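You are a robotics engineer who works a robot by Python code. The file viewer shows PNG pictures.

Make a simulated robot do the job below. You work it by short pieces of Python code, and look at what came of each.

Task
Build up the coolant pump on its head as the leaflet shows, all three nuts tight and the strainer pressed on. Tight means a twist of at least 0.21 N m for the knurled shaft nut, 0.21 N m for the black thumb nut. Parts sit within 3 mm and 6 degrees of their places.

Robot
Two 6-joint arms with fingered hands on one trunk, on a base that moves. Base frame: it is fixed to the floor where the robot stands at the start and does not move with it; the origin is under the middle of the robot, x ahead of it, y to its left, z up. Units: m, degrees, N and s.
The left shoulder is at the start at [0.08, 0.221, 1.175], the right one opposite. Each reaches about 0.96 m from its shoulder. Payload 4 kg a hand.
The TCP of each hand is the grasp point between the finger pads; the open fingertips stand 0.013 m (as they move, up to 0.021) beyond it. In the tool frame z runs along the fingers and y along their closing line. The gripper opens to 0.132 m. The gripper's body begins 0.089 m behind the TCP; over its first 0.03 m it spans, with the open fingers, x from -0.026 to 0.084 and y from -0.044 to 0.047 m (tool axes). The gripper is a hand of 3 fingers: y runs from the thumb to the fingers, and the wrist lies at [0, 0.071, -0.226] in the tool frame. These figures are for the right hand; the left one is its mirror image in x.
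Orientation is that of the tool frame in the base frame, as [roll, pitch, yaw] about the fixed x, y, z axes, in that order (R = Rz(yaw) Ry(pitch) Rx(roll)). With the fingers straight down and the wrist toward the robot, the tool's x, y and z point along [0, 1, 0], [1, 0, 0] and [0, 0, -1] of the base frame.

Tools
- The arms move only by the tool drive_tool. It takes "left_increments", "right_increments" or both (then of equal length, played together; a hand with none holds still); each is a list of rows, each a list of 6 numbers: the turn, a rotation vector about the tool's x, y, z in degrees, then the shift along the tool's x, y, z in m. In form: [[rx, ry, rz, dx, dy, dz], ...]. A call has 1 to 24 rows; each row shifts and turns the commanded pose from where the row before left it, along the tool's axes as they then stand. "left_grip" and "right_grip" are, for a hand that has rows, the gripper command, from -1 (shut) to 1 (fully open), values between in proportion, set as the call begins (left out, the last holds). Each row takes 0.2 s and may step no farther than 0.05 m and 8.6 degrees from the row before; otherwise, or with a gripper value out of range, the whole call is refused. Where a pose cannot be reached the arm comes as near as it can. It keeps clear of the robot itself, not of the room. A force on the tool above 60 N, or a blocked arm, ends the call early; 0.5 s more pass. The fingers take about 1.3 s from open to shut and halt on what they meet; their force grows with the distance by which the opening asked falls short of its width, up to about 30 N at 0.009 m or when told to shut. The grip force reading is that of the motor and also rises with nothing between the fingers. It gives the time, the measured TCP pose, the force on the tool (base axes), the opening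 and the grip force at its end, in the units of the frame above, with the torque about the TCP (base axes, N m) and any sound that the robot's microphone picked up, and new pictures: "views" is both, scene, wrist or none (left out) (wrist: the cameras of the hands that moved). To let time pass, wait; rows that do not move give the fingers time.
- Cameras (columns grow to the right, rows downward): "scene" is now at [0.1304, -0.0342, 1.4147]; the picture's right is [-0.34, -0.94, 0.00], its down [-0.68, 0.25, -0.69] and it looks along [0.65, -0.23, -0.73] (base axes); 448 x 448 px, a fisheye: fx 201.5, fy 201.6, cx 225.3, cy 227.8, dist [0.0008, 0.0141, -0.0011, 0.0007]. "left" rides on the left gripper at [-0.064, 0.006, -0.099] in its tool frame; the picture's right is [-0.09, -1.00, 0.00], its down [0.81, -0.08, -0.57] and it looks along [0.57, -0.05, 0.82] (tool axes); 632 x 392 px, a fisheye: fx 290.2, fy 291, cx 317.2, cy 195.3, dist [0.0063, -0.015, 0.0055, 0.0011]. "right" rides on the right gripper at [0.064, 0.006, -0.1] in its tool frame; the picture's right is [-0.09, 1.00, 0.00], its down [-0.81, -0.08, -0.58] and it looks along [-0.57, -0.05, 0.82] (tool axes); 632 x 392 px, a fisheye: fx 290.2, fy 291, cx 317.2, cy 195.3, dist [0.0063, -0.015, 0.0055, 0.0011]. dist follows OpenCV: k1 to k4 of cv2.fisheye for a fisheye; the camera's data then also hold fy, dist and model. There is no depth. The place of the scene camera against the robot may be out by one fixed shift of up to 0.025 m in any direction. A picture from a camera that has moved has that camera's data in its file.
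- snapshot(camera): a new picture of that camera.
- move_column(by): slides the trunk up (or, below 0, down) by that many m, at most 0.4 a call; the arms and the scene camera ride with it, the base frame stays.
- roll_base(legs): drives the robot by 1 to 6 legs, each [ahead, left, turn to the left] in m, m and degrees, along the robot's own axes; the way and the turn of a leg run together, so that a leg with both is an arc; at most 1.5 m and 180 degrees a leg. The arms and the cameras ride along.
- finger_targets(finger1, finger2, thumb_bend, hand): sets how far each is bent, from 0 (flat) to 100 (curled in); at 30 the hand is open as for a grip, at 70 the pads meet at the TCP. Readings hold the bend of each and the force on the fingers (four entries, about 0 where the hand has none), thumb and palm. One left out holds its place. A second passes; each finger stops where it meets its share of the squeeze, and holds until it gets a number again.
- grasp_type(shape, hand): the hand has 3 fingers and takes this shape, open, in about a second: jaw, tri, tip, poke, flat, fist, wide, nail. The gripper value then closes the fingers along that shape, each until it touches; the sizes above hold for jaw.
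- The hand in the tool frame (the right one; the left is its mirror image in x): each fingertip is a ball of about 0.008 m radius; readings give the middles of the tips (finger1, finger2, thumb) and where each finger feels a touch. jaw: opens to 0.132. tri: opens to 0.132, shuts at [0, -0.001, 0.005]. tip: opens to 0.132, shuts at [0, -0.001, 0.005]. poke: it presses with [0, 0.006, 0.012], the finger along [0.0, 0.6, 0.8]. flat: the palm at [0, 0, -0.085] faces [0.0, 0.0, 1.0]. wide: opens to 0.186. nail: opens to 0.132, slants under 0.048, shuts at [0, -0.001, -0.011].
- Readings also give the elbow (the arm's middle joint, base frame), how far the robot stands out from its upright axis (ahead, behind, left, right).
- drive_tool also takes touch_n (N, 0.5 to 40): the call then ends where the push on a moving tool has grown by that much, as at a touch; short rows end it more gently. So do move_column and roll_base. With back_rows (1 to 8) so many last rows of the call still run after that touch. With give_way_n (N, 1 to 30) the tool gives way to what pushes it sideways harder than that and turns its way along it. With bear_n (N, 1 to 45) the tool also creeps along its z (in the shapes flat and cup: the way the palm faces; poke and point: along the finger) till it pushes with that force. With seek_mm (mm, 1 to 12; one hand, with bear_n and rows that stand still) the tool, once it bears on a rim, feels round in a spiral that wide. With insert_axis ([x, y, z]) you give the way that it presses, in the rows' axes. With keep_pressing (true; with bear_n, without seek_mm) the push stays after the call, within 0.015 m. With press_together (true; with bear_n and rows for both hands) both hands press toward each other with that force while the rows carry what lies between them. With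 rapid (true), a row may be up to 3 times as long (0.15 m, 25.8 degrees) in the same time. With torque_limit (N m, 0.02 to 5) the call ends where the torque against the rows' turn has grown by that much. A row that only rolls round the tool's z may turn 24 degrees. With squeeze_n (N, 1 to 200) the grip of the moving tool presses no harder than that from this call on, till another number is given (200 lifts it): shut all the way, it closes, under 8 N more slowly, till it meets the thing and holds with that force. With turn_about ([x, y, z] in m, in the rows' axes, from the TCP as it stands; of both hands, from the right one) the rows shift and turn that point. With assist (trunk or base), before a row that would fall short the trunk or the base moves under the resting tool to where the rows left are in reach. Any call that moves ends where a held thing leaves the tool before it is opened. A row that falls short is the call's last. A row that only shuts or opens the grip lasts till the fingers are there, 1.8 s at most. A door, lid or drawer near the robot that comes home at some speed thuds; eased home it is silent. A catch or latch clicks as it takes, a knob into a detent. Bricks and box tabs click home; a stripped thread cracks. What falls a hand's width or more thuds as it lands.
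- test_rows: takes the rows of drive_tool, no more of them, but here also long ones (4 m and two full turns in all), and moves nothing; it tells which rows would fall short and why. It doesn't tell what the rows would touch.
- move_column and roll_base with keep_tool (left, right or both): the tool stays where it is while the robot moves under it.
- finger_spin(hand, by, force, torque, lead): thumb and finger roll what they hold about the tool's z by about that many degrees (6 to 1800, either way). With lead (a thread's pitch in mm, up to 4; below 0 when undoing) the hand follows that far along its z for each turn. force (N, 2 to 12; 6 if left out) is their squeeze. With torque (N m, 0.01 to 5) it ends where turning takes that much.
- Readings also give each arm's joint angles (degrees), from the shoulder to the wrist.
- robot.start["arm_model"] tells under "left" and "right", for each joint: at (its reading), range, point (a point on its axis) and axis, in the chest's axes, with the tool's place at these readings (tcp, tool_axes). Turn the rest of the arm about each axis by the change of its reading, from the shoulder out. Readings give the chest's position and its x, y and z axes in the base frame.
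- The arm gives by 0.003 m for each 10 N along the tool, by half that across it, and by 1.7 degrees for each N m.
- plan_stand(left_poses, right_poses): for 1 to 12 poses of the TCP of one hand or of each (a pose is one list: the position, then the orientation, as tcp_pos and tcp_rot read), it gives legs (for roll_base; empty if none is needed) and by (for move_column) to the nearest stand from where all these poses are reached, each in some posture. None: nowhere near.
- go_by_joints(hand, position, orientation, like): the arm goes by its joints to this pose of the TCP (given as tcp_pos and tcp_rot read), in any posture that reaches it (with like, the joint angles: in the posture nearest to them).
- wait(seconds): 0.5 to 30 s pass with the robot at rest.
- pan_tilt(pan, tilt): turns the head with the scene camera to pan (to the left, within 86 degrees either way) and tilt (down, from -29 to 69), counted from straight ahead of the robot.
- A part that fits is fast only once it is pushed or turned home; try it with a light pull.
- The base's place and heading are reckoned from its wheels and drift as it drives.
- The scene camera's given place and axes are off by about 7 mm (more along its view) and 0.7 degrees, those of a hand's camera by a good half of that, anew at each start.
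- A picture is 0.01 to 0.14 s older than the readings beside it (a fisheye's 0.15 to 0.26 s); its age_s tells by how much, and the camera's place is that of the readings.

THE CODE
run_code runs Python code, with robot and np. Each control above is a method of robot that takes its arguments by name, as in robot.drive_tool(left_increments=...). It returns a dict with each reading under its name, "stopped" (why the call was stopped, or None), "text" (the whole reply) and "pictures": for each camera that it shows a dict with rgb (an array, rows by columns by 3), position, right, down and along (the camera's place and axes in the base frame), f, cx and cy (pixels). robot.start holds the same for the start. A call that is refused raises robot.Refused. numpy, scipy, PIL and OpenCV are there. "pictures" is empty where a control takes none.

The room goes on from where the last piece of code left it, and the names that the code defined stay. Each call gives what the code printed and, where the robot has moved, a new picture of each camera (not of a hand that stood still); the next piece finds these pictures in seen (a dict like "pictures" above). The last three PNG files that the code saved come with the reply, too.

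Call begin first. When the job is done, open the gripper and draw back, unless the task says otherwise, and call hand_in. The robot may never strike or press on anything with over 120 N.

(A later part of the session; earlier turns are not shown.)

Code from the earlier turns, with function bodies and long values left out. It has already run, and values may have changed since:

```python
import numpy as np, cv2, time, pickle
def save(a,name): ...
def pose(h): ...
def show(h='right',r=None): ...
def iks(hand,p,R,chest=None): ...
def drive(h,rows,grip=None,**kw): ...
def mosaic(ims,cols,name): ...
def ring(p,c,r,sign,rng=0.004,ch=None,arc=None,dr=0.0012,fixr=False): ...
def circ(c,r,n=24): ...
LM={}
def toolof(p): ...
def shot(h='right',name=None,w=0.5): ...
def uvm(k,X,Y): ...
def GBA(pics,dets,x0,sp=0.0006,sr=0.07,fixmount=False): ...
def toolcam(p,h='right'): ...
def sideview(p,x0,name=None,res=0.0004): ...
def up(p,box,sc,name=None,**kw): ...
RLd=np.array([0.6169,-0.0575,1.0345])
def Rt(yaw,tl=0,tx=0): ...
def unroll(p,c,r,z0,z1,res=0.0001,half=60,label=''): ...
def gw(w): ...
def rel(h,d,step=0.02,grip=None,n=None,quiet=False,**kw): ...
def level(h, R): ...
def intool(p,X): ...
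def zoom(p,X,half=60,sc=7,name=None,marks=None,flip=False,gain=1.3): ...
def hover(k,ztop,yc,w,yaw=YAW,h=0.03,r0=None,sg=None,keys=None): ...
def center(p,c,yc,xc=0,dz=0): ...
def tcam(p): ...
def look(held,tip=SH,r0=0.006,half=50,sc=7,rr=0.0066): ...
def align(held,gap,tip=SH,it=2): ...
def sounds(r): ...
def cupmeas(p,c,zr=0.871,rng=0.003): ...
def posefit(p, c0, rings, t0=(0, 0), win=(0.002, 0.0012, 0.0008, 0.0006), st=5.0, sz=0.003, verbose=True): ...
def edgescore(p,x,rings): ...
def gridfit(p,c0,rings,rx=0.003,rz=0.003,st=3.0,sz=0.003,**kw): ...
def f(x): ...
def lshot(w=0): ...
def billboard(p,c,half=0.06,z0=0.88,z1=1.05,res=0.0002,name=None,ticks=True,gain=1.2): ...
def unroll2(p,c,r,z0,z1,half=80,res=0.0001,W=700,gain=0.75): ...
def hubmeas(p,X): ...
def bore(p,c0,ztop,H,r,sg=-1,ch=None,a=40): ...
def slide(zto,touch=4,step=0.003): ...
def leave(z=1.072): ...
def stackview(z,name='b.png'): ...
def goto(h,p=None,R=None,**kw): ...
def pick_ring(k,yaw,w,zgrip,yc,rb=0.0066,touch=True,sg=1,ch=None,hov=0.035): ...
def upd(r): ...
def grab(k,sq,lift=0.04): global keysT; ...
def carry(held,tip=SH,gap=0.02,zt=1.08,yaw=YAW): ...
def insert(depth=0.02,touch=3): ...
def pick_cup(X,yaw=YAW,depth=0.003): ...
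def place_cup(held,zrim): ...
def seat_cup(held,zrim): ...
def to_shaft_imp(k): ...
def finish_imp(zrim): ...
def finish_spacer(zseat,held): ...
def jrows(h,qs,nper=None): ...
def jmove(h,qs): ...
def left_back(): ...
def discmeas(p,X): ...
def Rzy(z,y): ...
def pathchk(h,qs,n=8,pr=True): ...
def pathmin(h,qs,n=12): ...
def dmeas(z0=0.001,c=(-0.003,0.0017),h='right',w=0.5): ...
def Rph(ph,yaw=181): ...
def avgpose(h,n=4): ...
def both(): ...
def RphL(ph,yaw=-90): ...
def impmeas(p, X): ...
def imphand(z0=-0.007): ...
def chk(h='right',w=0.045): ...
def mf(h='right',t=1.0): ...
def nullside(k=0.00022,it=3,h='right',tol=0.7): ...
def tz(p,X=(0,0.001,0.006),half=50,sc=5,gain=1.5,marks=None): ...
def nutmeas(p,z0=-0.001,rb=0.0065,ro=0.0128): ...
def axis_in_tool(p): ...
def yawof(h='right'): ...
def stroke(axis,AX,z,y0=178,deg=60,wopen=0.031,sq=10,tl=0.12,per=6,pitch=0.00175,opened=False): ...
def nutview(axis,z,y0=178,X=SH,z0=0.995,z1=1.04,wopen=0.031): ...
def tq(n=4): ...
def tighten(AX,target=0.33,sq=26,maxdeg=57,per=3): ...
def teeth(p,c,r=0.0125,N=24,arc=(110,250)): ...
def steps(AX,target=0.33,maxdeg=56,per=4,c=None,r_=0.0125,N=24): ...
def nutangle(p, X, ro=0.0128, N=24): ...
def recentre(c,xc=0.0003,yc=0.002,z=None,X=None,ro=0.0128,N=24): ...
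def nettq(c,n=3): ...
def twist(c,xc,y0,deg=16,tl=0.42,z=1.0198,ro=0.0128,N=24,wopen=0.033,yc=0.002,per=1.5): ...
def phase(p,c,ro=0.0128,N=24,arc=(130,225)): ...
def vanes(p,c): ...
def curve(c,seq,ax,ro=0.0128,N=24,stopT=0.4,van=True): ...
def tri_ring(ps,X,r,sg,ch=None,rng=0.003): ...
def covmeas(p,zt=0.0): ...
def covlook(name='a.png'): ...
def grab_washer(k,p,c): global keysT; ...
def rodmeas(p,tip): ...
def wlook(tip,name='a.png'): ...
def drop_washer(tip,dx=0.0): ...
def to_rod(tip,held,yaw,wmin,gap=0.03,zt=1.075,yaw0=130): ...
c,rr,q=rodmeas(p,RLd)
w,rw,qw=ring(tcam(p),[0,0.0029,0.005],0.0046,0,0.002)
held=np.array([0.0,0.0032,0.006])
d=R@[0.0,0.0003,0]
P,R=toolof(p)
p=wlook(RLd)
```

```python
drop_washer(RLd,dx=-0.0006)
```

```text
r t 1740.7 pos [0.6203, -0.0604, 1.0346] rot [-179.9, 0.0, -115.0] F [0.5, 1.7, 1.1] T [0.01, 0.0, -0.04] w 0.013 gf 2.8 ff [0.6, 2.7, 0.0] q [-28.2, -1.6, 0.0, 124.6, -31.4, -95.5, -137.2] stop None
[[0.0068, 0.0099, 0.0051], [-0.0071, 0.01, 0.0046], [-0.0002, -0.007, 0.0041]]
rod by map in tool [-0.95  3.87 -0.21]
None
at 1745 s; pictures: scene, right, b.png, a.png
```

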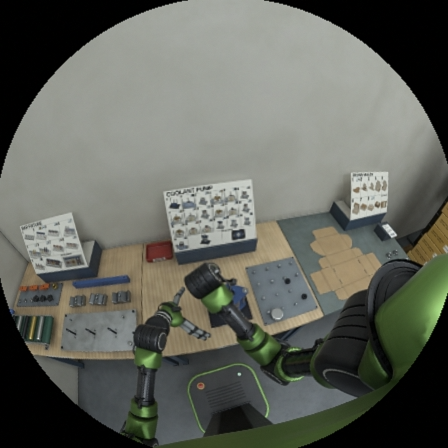

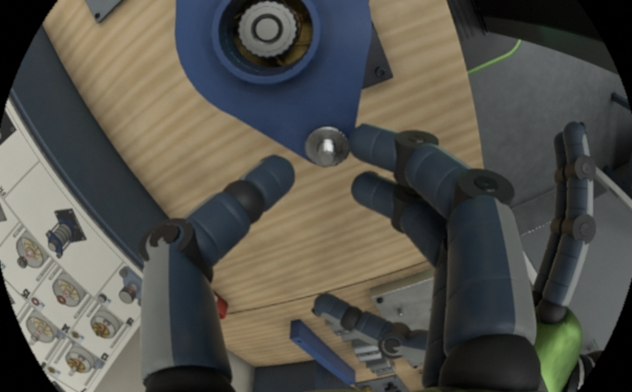

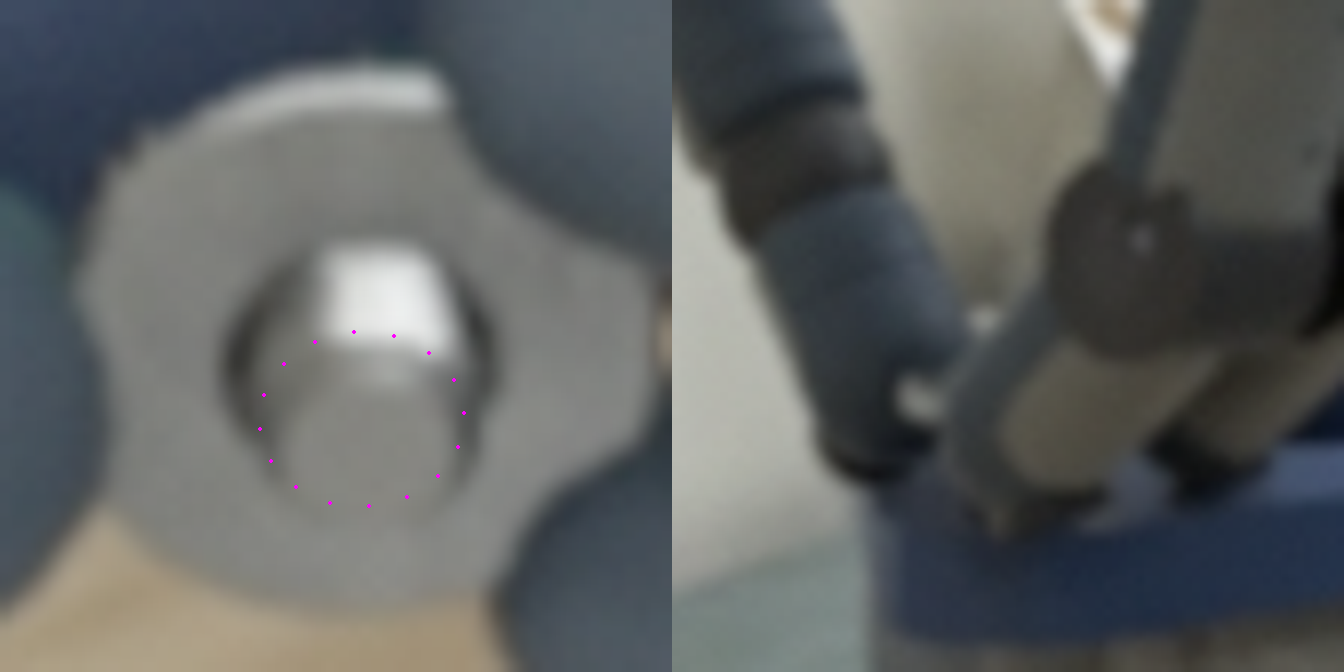

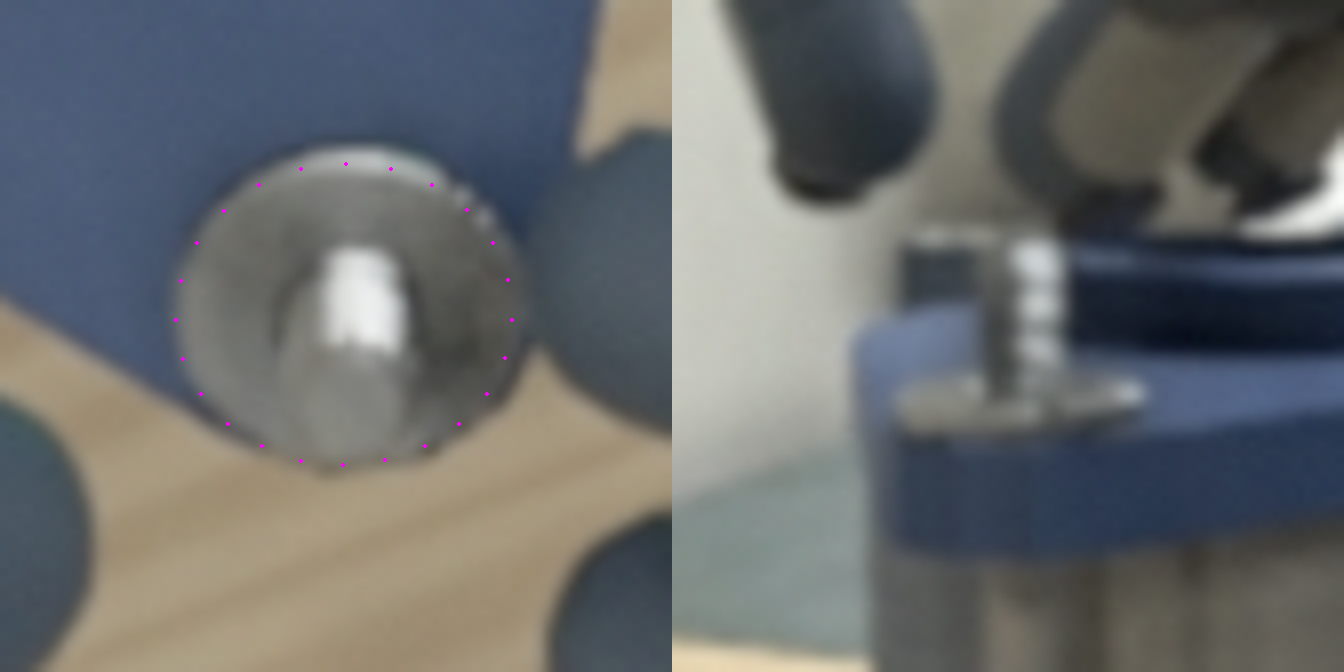

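```python
leave(1.075); goto('right',[0.612,-0.24,1.07],Rt(134),step=0.03,quiet=True)
p,c=pick_ring('tn2',128,0.038,0.863,0.0018,rb=0.0047,touch=True,sg=1,hov=0.025)
mosaic([zoom(p,c,60,7,gain=2.5,marks=np.r_[circ(c,0.0047),circ(c,0.0147)])],1,'a.png')
```

```text
ring [ 0.642 -0.443  0.863] 0.00464 0.72 tool [-0.38  3.07 24.63]
ring [ 0.642 -0.443  0.863] 0.00449 0.71 tool [-0.92  2.18 15.87]
tool [0.19 2.49 8.93]
r t 1759.6 pos [0.6416, -0.4438, 0.8618] rot [179.8, -0.4, -141.9] F [0.2, 0.0, 0.1] T [-0.02, 0.0, 0.01] w 0.0375 gf 0.1 ff [0.0, 0.4, 0.0] q [30.4, 1.5, 0.0, 91.7, -17.1, -56.6, -153.5] stop stopped in row 10 (right hand): the force on the tool changed by as much as was asked; the commanded pose now lies on the row's line, as far along as the tool got
at [ 0.642 -0.444  0.862] tool [-0.65  0.84 -0.63] None
at 1760 s; pictures: scene, right, a.png
```

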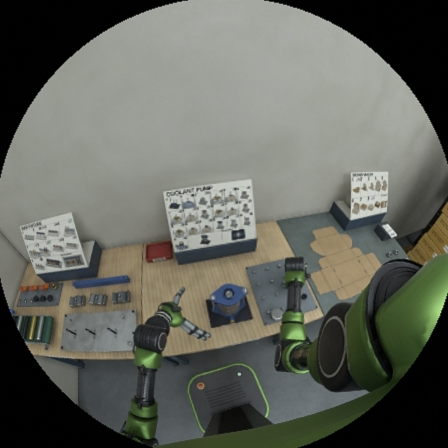

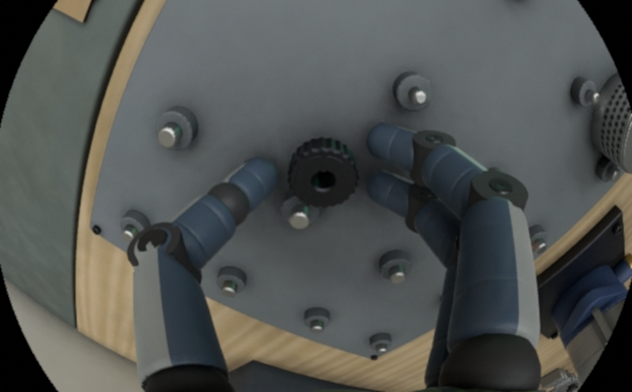

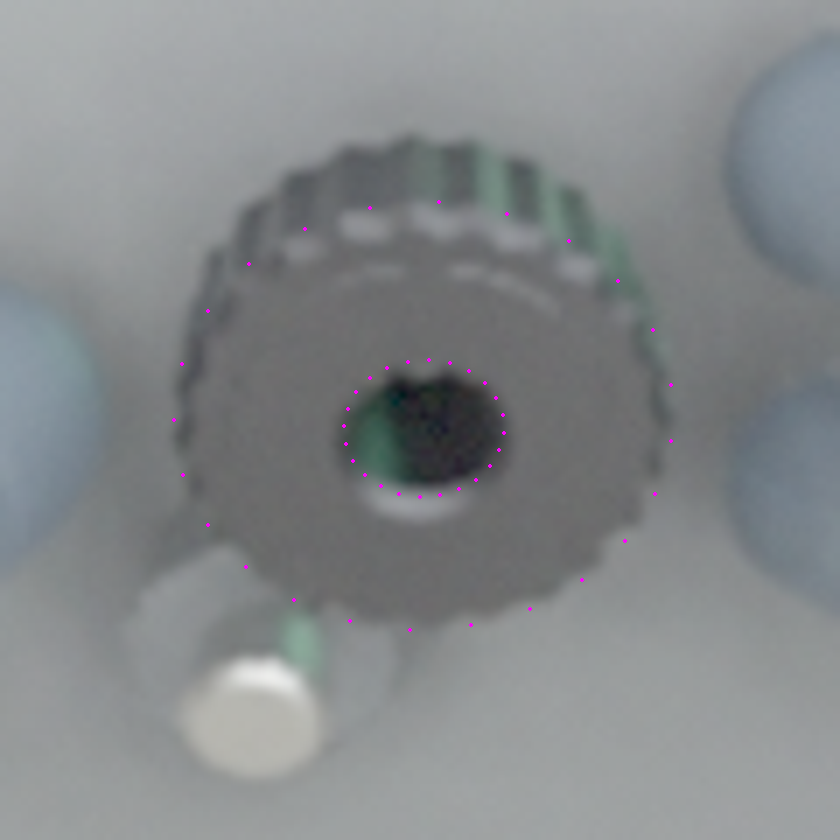

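```python
def grab_tn(k,p,c):
    P,R=toolof(p); e=intool(p,c)-[-0.0005,0.002,0]
    rel('right',R@[e[0],e[1],-0.0006],quiet=True)
    r=drive('right',[[0]*6],-1,squeeze_n=6); grab(k,8,lift=0.02)
    p=shot(); r=upd(robot.wait(seconds=4)); p2=shot(w=0); print(r.get('right_touch'),r['right_fingertips'],r['right_mean force'])
    for q in (p,p2):
        c,rr,qq=ring(tcam(q),[-0.0005,0.002,0.0],0.0143,1,0.003,arc=np.arange(100,261,4),fixr=True); c2,r2,q2=ring(tcam(q),c,0.0047,1,0.002); print('outer',(c*1000).round(2),round(qq,2),'bore',(c2*1000).round(2),round(r2*1000,2),round(q2,2))
    mosaic([tz(q,(0,0.002,0.002),55,6,gain=2.2) for q in (p,p2)],2,'a.png'); return c,c2
co_,cb_=grab_tn('tn2',p,c)
```

```text
r t 1762.8 pos [0.6416, -0.4432, 0.8642] rot [179.8, -0.5, -142.0] F [0.0, 0.4, -0.7] T [-0.03, 0.02, 0.01] w 0.0238 gf 8.0 ff [3.3, 3.0, 0.1] q [30.3, 1.6, 0.0, 91.8, -17.1, -56.8, -153.4] stop None
[3.3, 3.0, 0.1, 0.0, 6.2, 0.0] [[0.0087, 0.0136, 0.0053], [-0.0083, 0.0145, 0.0056], [-0.0008, -0.013, 0.0037]]
r t 1765.1 pos [0.6425, -0.4435, 0.8841] rot [179.8, -0.5, -142.0] F [-0.2, 0.2, -0.6] T [0.02, 0.02, 0.01] w 0.0228 gf 7.7 ff [3.7, 3.3, 0.1] q [30.4, 1.5, 0.0, 95.2, -16.5, -59.9, -154.7] stop None
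[[0.0097, 0.0145, 0.0041], [-0.008, 0.0143, 0.0043], [-0.0012, -0.0125, 0.0041]] [[0.0119, 0.0189, 0.0048], [-0.0121, 0.0191, 0.0047], [0.0003, -0.0205, 0.0038]] [-0.12, -0.04, -0.65]
outer [0.41 2.13 0.  ] 0.9 bore [0.27 2.62 0.  ] 4.47 0.56
outer [0.39 2.07 0.  ] 0.93 bore [0.33 2.54 0.  ] 4.46 0.56
at 1770 s; pictures: scene, right, a.png
```

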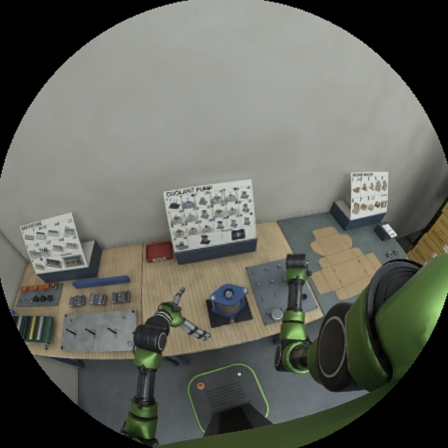

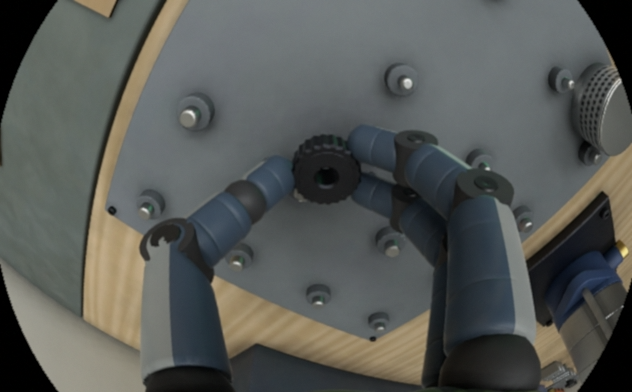

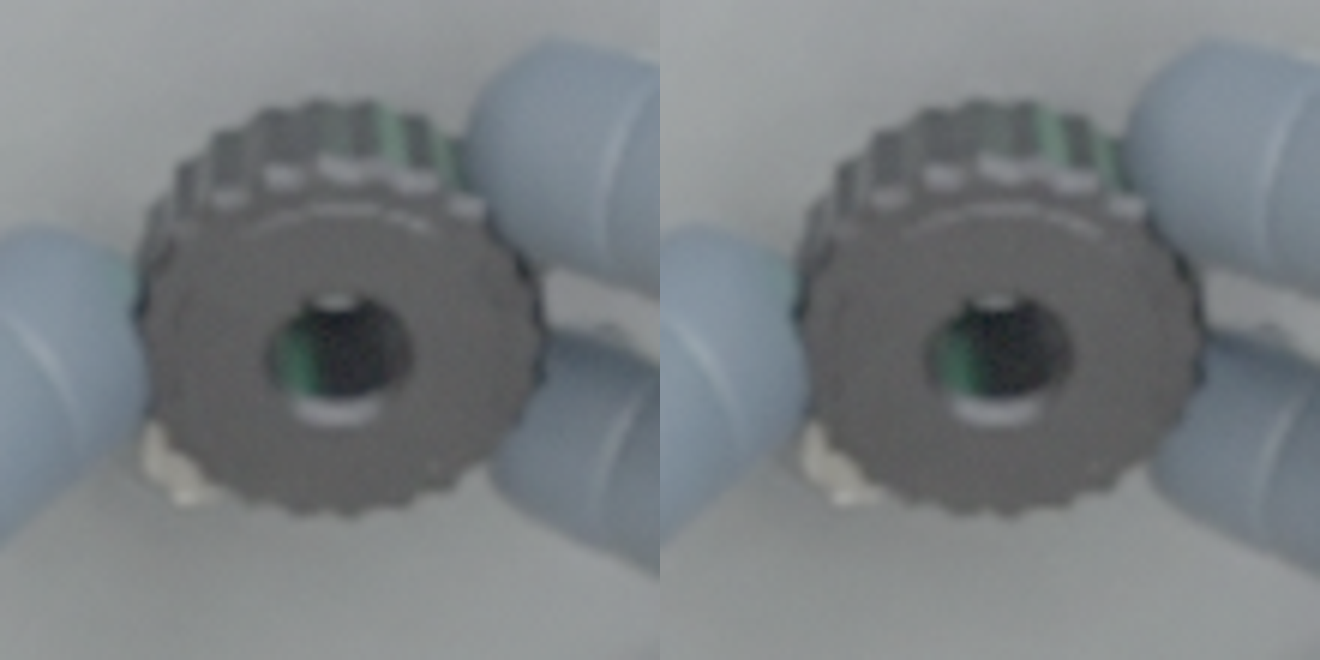

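```python
RL2=np.array([0.6175,-0.0582,1.0345]); RR2=np.array([0.6035,-0.1853,1.0345])
held=np.array([0.0,0.0022,0.0155])
to_rod(RL2,held,165,0.019,gap=0.028,zt=1.08)
def tnlook(tip,name='a.png'):
    p=shot(); L=shot('left',w=0); t=intool(p,tip); print('rod by map in tool',(t*1000).round(2))
    a=zoom(p,tip,50,7,gain=2,marks=np.r_[circ(tip,0.0031,12),circ([tip[0],tip[1],1.0213],0.0108)]); b=zoom(L,tip,50,7,flip=True,gain=1.4)
    mosaic([a,b],2,name); return p
p=tnlook(RL2); rodmeas(p,RL2)
```

```text
r t 1780.9 pos [0.6193, -0.0595, 1.0787] rot [-179.8, 0.0, -105.0] F [-0.5, 0.6, -0.5] T [-0.02, 0.03, -0.01] w 0.0228 gf 7.7 ff [4.0, 4.3, 0.0] q [-27.0, 0.9, 0.0, 130.4, -26.1, -98.3, -149.1] stop None
rod by map in tool [-0.6   1.97 44.15]
rod [ 614.48  -60.46 1034.5 ] 3.17 0.56 tool [ 2.37  4.3  44.15]
at 1781 s; pictures: scene, right, a.png
```

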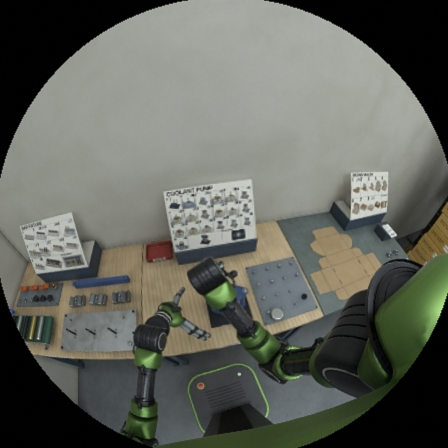

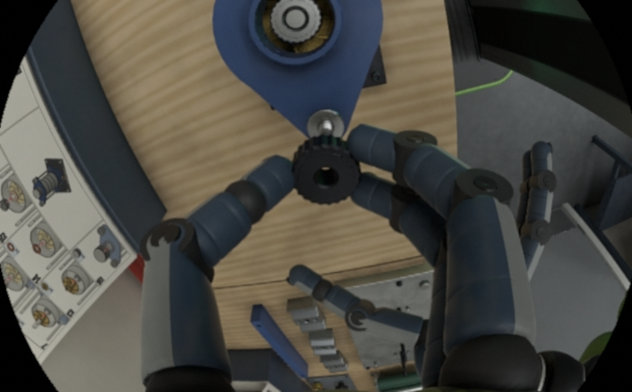

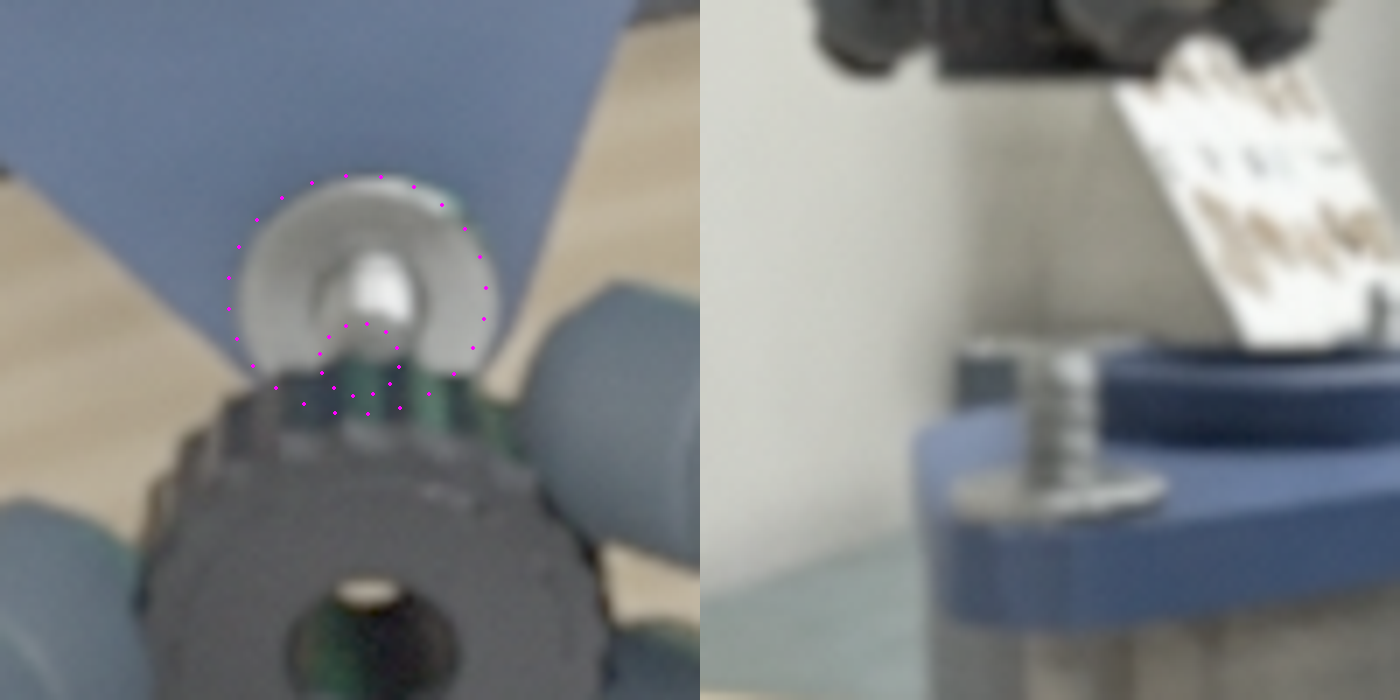

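```python
P,R=toolof(p); d=R@[-0.0007,0.0006,0]; d[2]=RL2[2]+0.002+held[2]-P[2]; rel('right',d,step=0.007)
p=tnlook(RL2)
```

```text
r t 1782.7 pos [0.6187, -0.0575, 1.0512] rot [-179.8, 0.0, -105.0] F [0.2, 0.8, -0.6] T [0.01, 0.0, 0.02] w 0.0228 gf 7.7 ff [4.0, 4.2, 0.1] q [-27.3, -1.4, 0.0, 127.6, -26.1, -93.9, -146.7] stop None
rod by map in tool [ 1.27  1.66 16.54]
at 1783 s; pictures: scene, right, a.png
```

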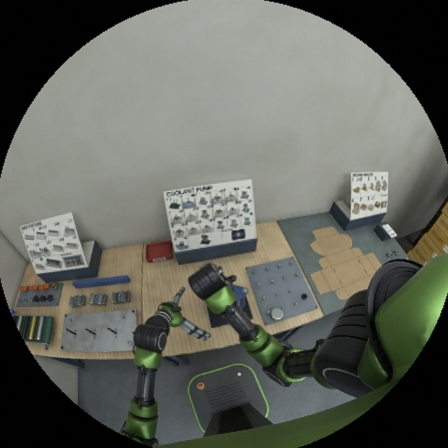

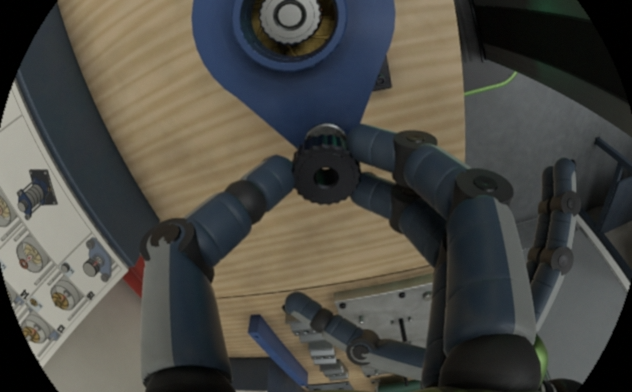

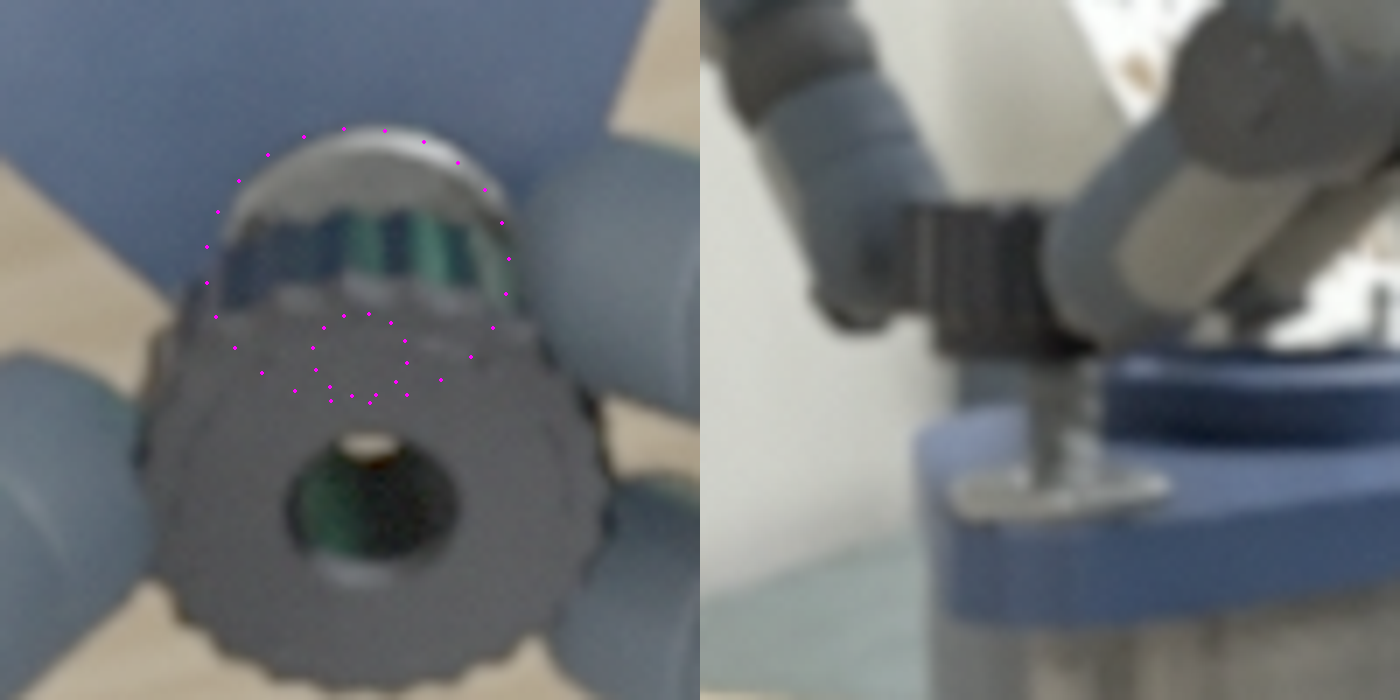

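```python
rel('right',[-0.001,-0.001,0.0007],quiet=True); p=tnlook(RL2,'b.png')
r=rel('right',[0,0,-0.012],step=0.0007,touch_n=2.5); print(mf()); p=tnlook(RL2)
```

```text
rod by map in tool [-0.56  1.71 16.58]
r t 1787.6 pos [0.6179, -0.0593, 1.0426] rot [-179.8, 0.0, -105.0] F [1.7, 1.4, -1.8] T [0.02, 0.0, 0.0] w 0.0227 gf 7.9 ff [3.6, 4.6, 0.1] q [-27.1, -2.4, 0.0, 127.2, -25.9, -92.5, -146.2] stop stopped in row 13 (right hand): the force on the tool changed by as much as was asked; the commanded pose now lies on the row's line, as far along as the tool got
[ 1.41  1.67 -2.32]
rod by map in tool [-0.89  0.7   8.49]
at 1789 s; pictures: scene, right, b.png, a.png
```

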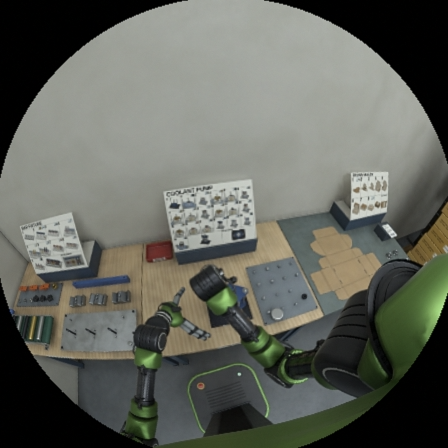

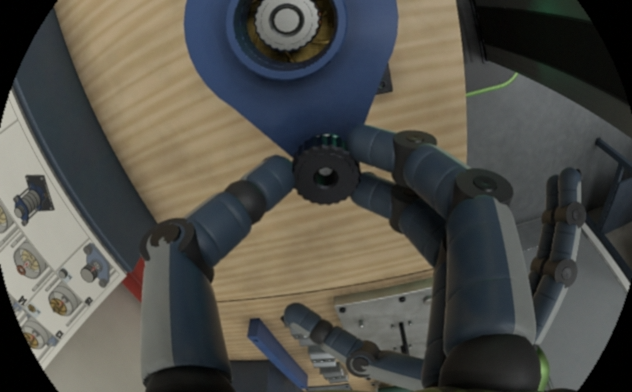

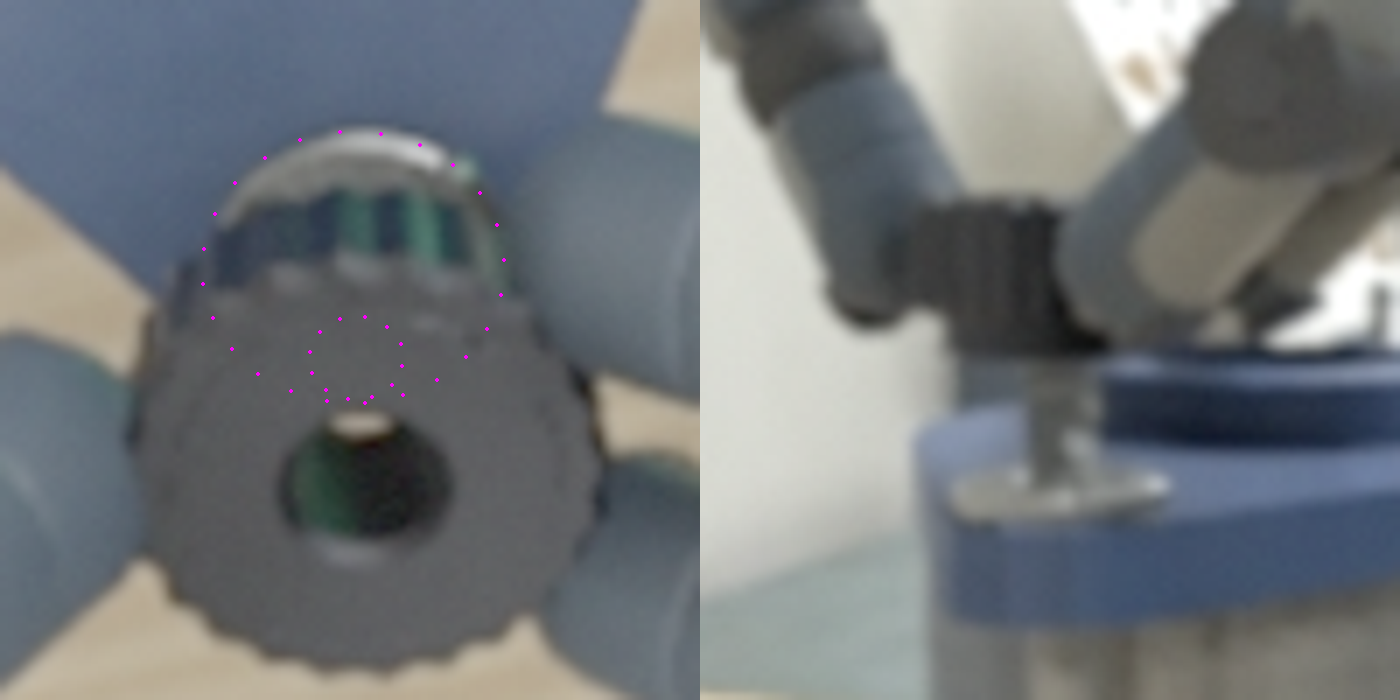

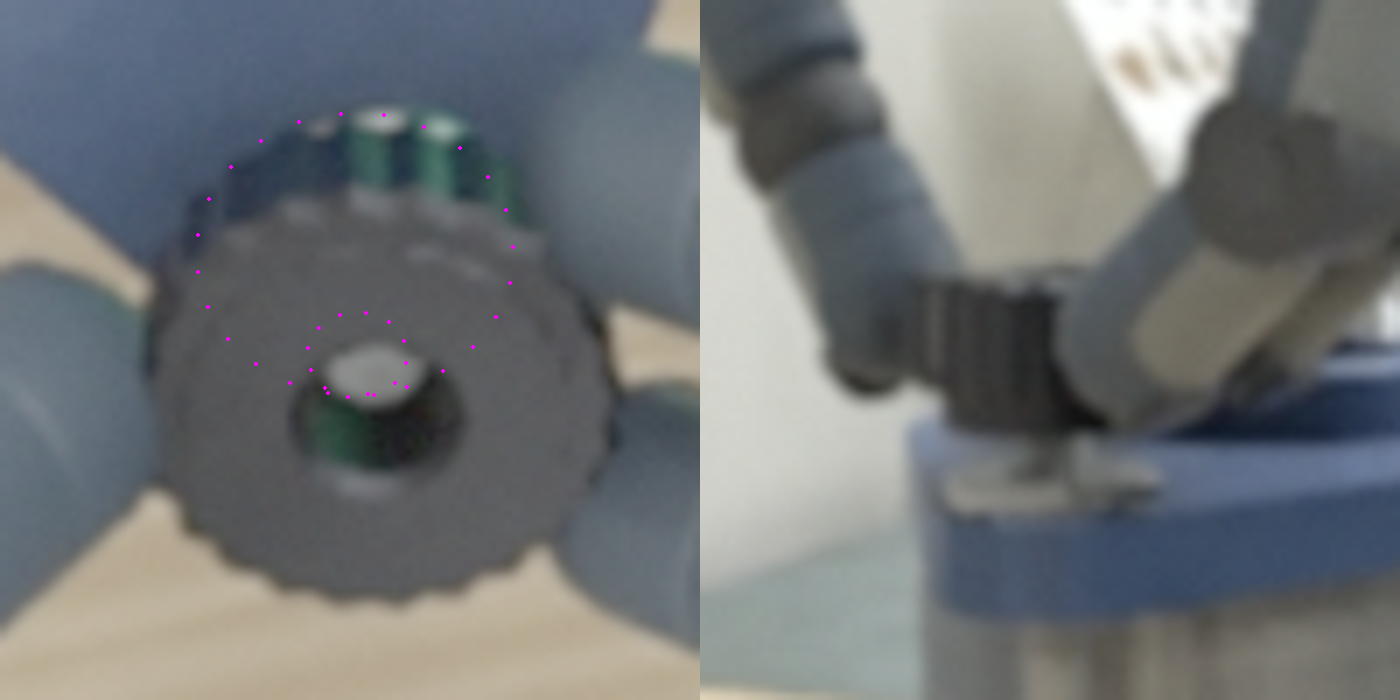

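```python
nullside(k=0.0003)
r=rel('right',[0,0,-0.006],step=0.0006,touch_n=3.5); print(mf())
def tnside(tip,z0=1.005,z1=1.055): return billboard(lshot(0.5),tip,z0=z0,z1=z1,res=0.0001)[:,250:950]
save(tnside(RL2),'b.png')
```

```text
F [ 1.38  1.6  -2.23] [ 0.618 -0.059  1.043]
F [ 0.37  0.06 -1.48] [ 0.618 -0.059  1.042]
r t 1793.2 pos [0.6182, -0.0588, 1.0422] rot [-179.9, 0.0, -105.0] F [-0.5, -2.1, 0.5] T [-0.01, 0.01, -0.01] w 0.0228 gf 8.6 ff [4.7, 3.9, 0.0] q [-27.2, -2.3, 0.0, 126.9, -26.0, -92.5, -146.1] stop stopped in row 6 (right hand): the force on the tool changed by as much as was asked; the commanded pose now lies on the row's line, as far along as the tool got
[-0.47 -1.89  0.09]
at 1795 s; pictures: scene, b.png
```

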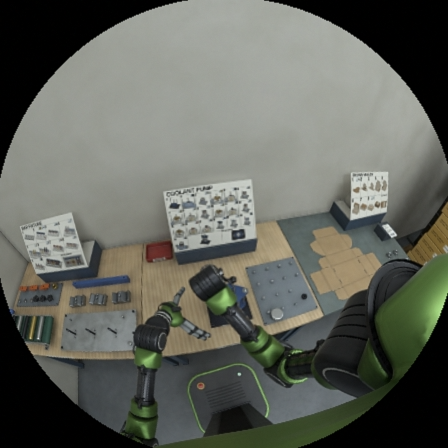

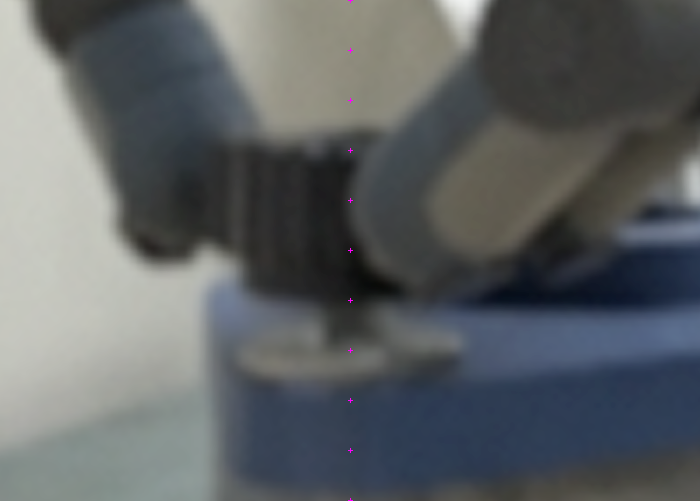

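```python
for tip in (RL2,RR2):
    for yw in (112,118,124,165,172,178,184):
        print(tip[1],yw,[q.round(0) for q in iks('right',[tip[0],tip[1],1.04],Rt(yw)) if q[5]<0])
AXt=[0.0003,0.0022,0.0]
rel('right',[-0.0001,-0.0004,0],quiet=True)
r=drive('right',[[0,0,5,0,0,0.00002]]*8+[[0]*6]*2,turn_about=AXt,torque_limit=0.15); show(); print(r.get('right_mean force'),r.get('right joints allow a turn about the tool\'s z of'))
```

```text
-0.0582 112 []
-0.0582 118 []
-0.0582 124 [array([ -30.,    4.,    0.,  119.,  -44., -113., -115.])]
-0.0582 165 [array([ -27.,   -2.,    0.,  126.,  -26.,  -92., -146.])]
-0.0582 172 [array([ -26.,   -3.,    0.,  127.,  -21.,  -89., -152.])]
-0.0582 178 [array([ -25.,   -4.,    0.,  128.,  -17.,  -87., -158.])]
-0.0582 184 [array([ -23.,   -4.,    0.,  128.,  -13.,  -86., -164.])]
-0.1853 112 [array([ -12.,   -2.,    0.,  126.,  -42., -110., -120.])]
-0.1853 118 [array([ -12.,   -4.,    0.,  128.,  -40., -106., -124.])]
-0.1853 124 [array([ -11.,   -5.,    0.,  129.,  -38., -103., -128.])]
-0.1853 165 [array([  -4.,  -10.,    0.,  134.,  -13.,  -86., -164.])]
-0.1853 172 [array([  -3.,  -10.,    0.,  134.,   -7.,  -84., -171.])]
-0.1853 178 []
-0.1853 184 []
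r t 1797.1 pos [0.6166, -0.0593, 1.0423] rot [179.8, -0.1, -144.6] F [-0.3, 1.1, -1.2] T [0.04, 0.03, 0.04] w 0.0227 gf 7.5 ff [4.5, 4.4, 0.1] q [-30.3, 3.8, 0.0, 120.1, -43.8, -112.6, -116.3] stop None
[-0.88, 0.71, -0.34] [0.0, -60.0]
at 1797 s; pictures: scene, right
```

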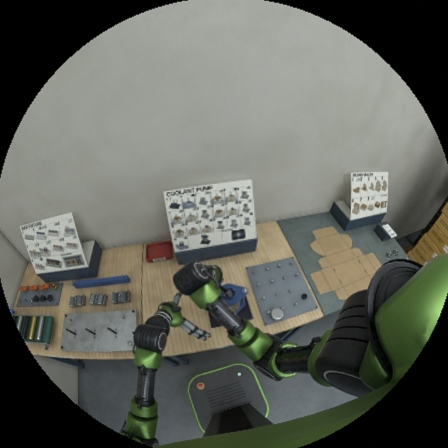

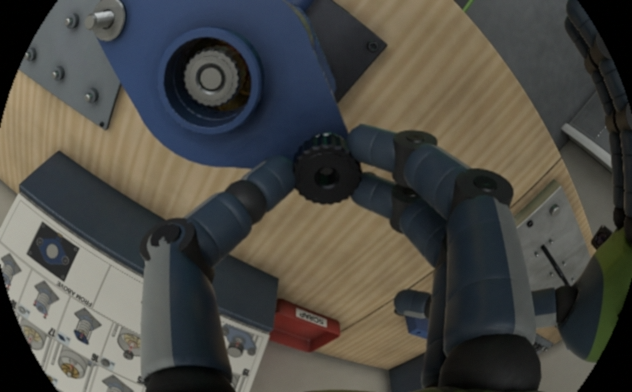

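```python
AX=np.array([0.0,0.002,0.0]); axL=np.array([0.6168,-0.0580])
def tnview(axis,tip,z,y0):
    drive('right',[[0]*6],gw(0.036)); R=Rt(y0); goto('right',np.r_[axis-(R@AX)[:2],z],R,ang=8,quiet=True); return tnside(tip)
t0=tnview(axL,RL2,1.0422,186)
for i in range(6):
    r=stroke(axL,AX,1.0422-0.00022*i,y0=186,deg=60,wopen=0.036,sq=9,tl=0.14,pitch=0.00125,opened=(i==0))
    if r['stopped']: break
t1=tnview(axL,RL2,1.041,186); save(np.hstack([t0,t1]),'b.png')
```

```text
turned 60 w 0.023 0.0226 F0 [-0.2, 0.3, -0.6] z 1.0426 F [-0.22, -1.17, -0.01] T [0.02, -0.01, 0.04] None
turned 60 w 0.0205 0.0195 F0 [0.6, -0.4, 0.5] z 1.0407 F [3.02, 1.05, -0.21] T [0.02, -0.05, 0.02] None
turned 60 w 0.022 0.0213 F0 [0.8, 0.8, -0.5] z 1.0422 F [0.87, 0.41, 0.03] T [0.05, -0.02, 0.02] None
turned 60 w 0.0213 0.0213 F0 [0.2, -0.8, 0.4] z 1.0408 F [1.09, 0.69, -0.24] T [0.01, 0.02, 0.02] None
turned 60 w 0.0233 0.0234 F0 [0.1, 1.5, -0.7] z 1.0388 F [2.37, -1.94, 0.28] T [-0.01, -0.02, 0.02] None
turned 60 w 0.0237 0.0229 F0 [-1.3, 0.1, 0.0] z 1.0413 F [-3.75, -1.67, 0.42] T [0.02, 0.04, 0.04] None
at 1853 s; pictures: scene, right, b.png
```

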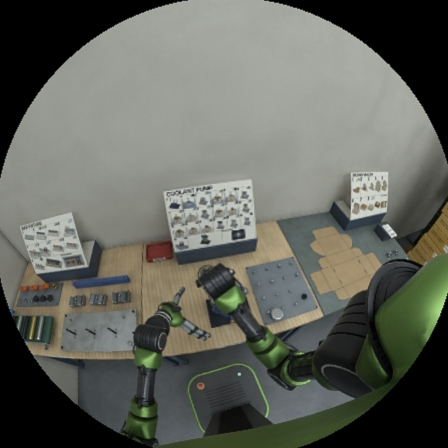

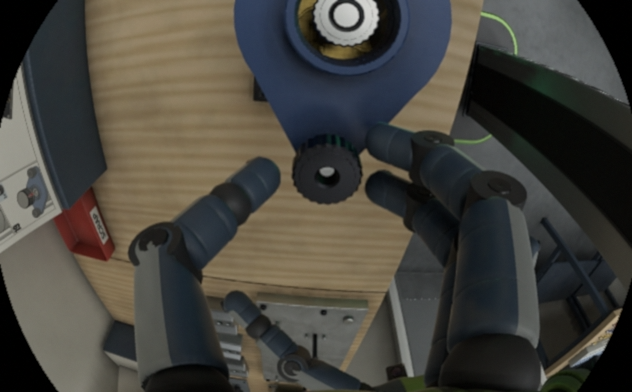

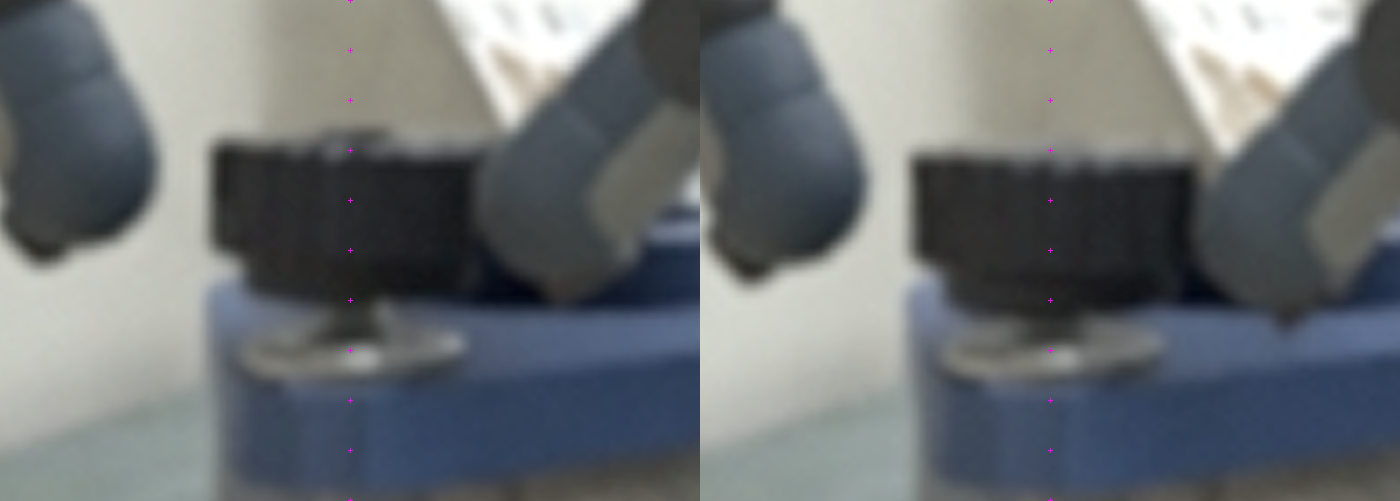

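```python
for i in range(12):
    r=stroke(axL,AX,1.0408-0.00021*i,y0=186,deg=60,wopen=0.036,sq=9,tl=0.14,pitch=0.00125,opened=(i==0))
    if r['stopped']: break
t2=tnview(axL,RL2,1.0385,186); save(np.hstack([t1,t2]),'b.png')
```

```text
turned 60 w 0.0226 0.0227 F0 [0.1, 0.2, -0.1] z 1.0405 F [-2.02, 1.21, -0.48] T [0.03, 0.04, 0.01] None
turned 59 w 0.021 0.0213 F0 [0.0, -0.7, -0.7] z 1.0399 F [1.83, -0.56, -0.35] T [-0.01, 0.0, 0.03] None
turned 60 w 0.0219 0.0217 F0 [1.2, 1.3, -0.8] z 1.0402 F [1.8, -0.06, 0.05] T [0.01, 0.0, 0.0] None
turned 60 w 0.0214 0.021 F0 [-1.1, -0.4, 0.9] z 1.0386 F [-0.52, 0.67, -0.24] T [0.05, -0.04, 0.04] None
turned 60 w 0.0214 0.0209 F0 [0.2, 0.5, -0.3] z 1.0386 F [-2.29, -0.18, -0.22] T [0.0, 0.04, 0.01] None
turned 60 w 0.0233 0.0235 F0 [0.3, -0.1, 0.7] z 1.0386 F [-0.02, 0.39, 0.25] T [0.02, -0.01, 0.06] None
turned 60 w 0.0229 0.0234 F0 [-0.1, 0.3, -0.4] z 1.0393 F [-1.38, -0.43, 0.06] T [0.03, 0.01, 0.07] None
turned 59 w 0.0236 0.0228 F0 [-0.8, -0.3, 0.7] z 1.0403 F [0.4, 0.75, -0.49] T [0.01, -0.01, 0.02] None
turned 60 w 0.0218 0.0208 F0 [-0.4, 0.7, 0.0] z 1.0381 F [-1.03, -0.64, 0.0] T [0.01, -0.01, -0.01] None
turned 60 w 0.0234 0.0232 F0 [1.6, -0.4, 0.1] z 1.0373 F [2.12, 0.29, 0.13] T [-0.02, 0.01, 0.02] None
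turned 59 w 0.0216 0.0219 F0 [-1.1, 0.6, -0.5] z 1.0375 F [1.27, 0.82, 0.04] T [0.01, -0.05, -0.01] None
turned 60 w 0.0226 0.0233 F0 [-1.6, 0.8, -0.8] z 1.0384 F [0.45, -1.4, 0.4] T [0.04, 0.02, 0.05] None
at 1954 s; pictures: scene, b.png
```

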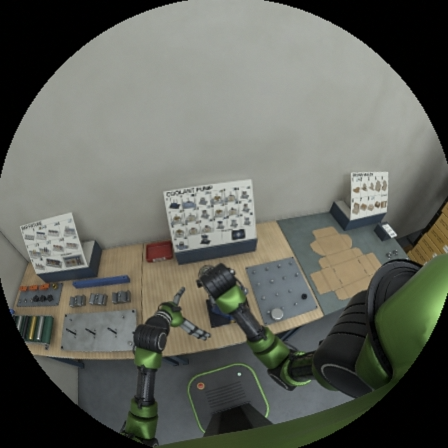

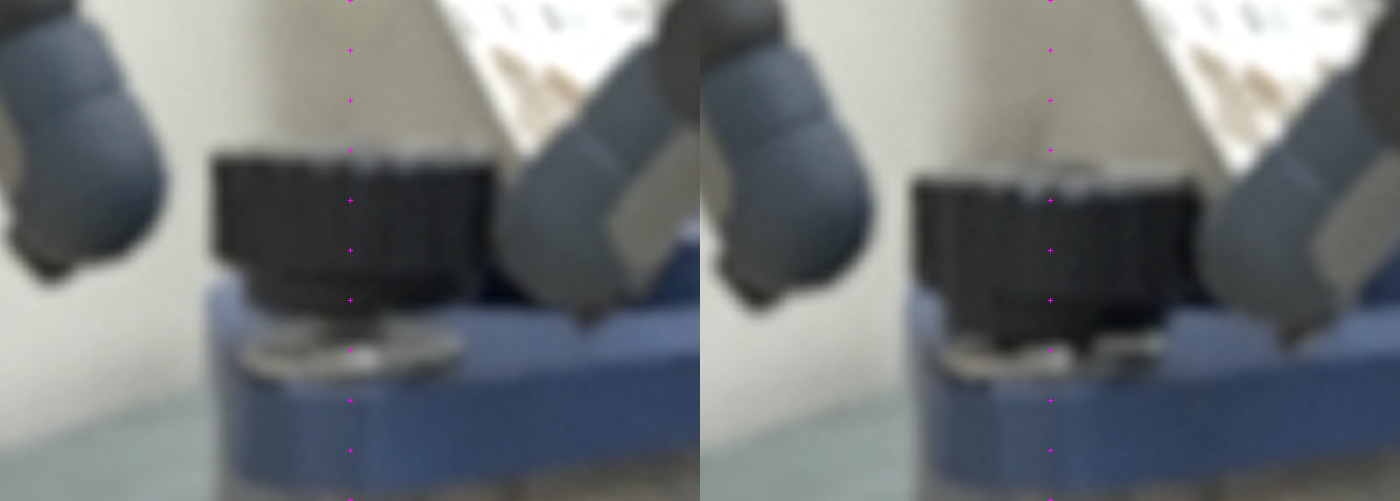

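```python
leave(1.075); goto('right',[0.615,-0.12,1.075],Rt(160),step=0.03,quiet=True); goto('right',[0.612,-0.26,1.075],Rt(134),step=0.03,quiet=True)
X=LM['tn1'][0]; print([q.round(0) for q in iks('right',X+[0,0,0.065],Rt(122)) if q[5]<0],[q.round(0) for q in iks('right',X,Rt(122)) if q[5]<0])
goto('right',[0.59,-0.40,1.02],Rt(124),step=0.03,quiet=True)
p,c=pick_ring('tn1',122,0.038,0.863,0.0018,rb=0.0047,touch=True,sg=1,hov=0.025)
co_,cb_=grab_tn('tn1',p,c)
```

```text
[array([  44.,   -7.,    0.,  112.,  -10.,  -66., -165.])] [array([  44.,   -8.,    0.,  101.,  -11.,  -55., -163.])]
ring [ 0.533 -0.481  0.864] 0.00458 0.71 tool [ 1.2   1.74 26.29]
ring [ 0.534 -0.481  0.864] 0.00437 0.65 tool [ 1.09  1.34 12.99]
tool [-0.7   1.77  8.94]
r t 1970.8 pos [0.5347, -0.4844, 0.8626] rot [-180.0, 0.1, -148.4] F [0.1, -0.2, -1.4] T [-0.02, -0.04, 0.01] w 0.0371 gf 0.0 ff [0.0, 0.0, 0.1] q [44.7, -7.7, 0.0, 101.4, -10.9, -54.9, -162.8] stop stopped in row 11 (right hand): the force on the tool changed by as much as was asked; the commanded pose now lies on the row's line, as far along as the tool got
at [ 0.535 -0.483  0.863] tool [-0.78  2.39 -0.63] None
r t 1974.1 pos [0.5337, -0.4817, 0.8624] rot [-180.0, 0.1, -148.4] F [0.3, -0.1, -0.1] T [0.04, -0.01, -0.03] w 0.0223 gf 6.3 ff [2.5, 3.5, 0.0] q [44.6, -7.8, 0.0, 101.7, -10.9, -55.1, -162.7] stop None
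[2.5, 3.5, 0.0, 0.0, 5.9, 0.1] [[0.0068, 0.0129, 0.0048], [-0.0098, 0.013, 0.0059], [-0.0004, -0.0144, 0.0034]]
r t 1976.6 pos [0.5346, -0.4825, 0.8837] rot [-180.0, 0.1, -148.4] F [-0.1, 0.8, -0.2] T [0.02, 0.0, -0.01] w 0.0224 gf 8.0 ff [3.2, 4.8, 0.0] q [44.6, -7.8, 0.0, 105.0, -10.6, -58.4, -163.4] stop None
[[0.0079, 0.0126, 0.0055], [-0.0098, 0.0134, 0.0051], [-0.0002, -0.0143, 0.004]] [[0.0128, 0.0172, 0.005], [-0.0113, 0.0187, 0.0053], [0.0005, -0.0209, 0.0042]] [-0.06, 0.01, -0.59]
outer [0.19 1.57 0.  ] 0.95 bore [-0.35  2.67  0.  ] 4.12 0.67
outer [0.21 1.55 0.  ] 0.93 bore [-0.35  2.61  0.  ] 4.15 0.68
at 1981 s; pictures: scene, right, a.png
```

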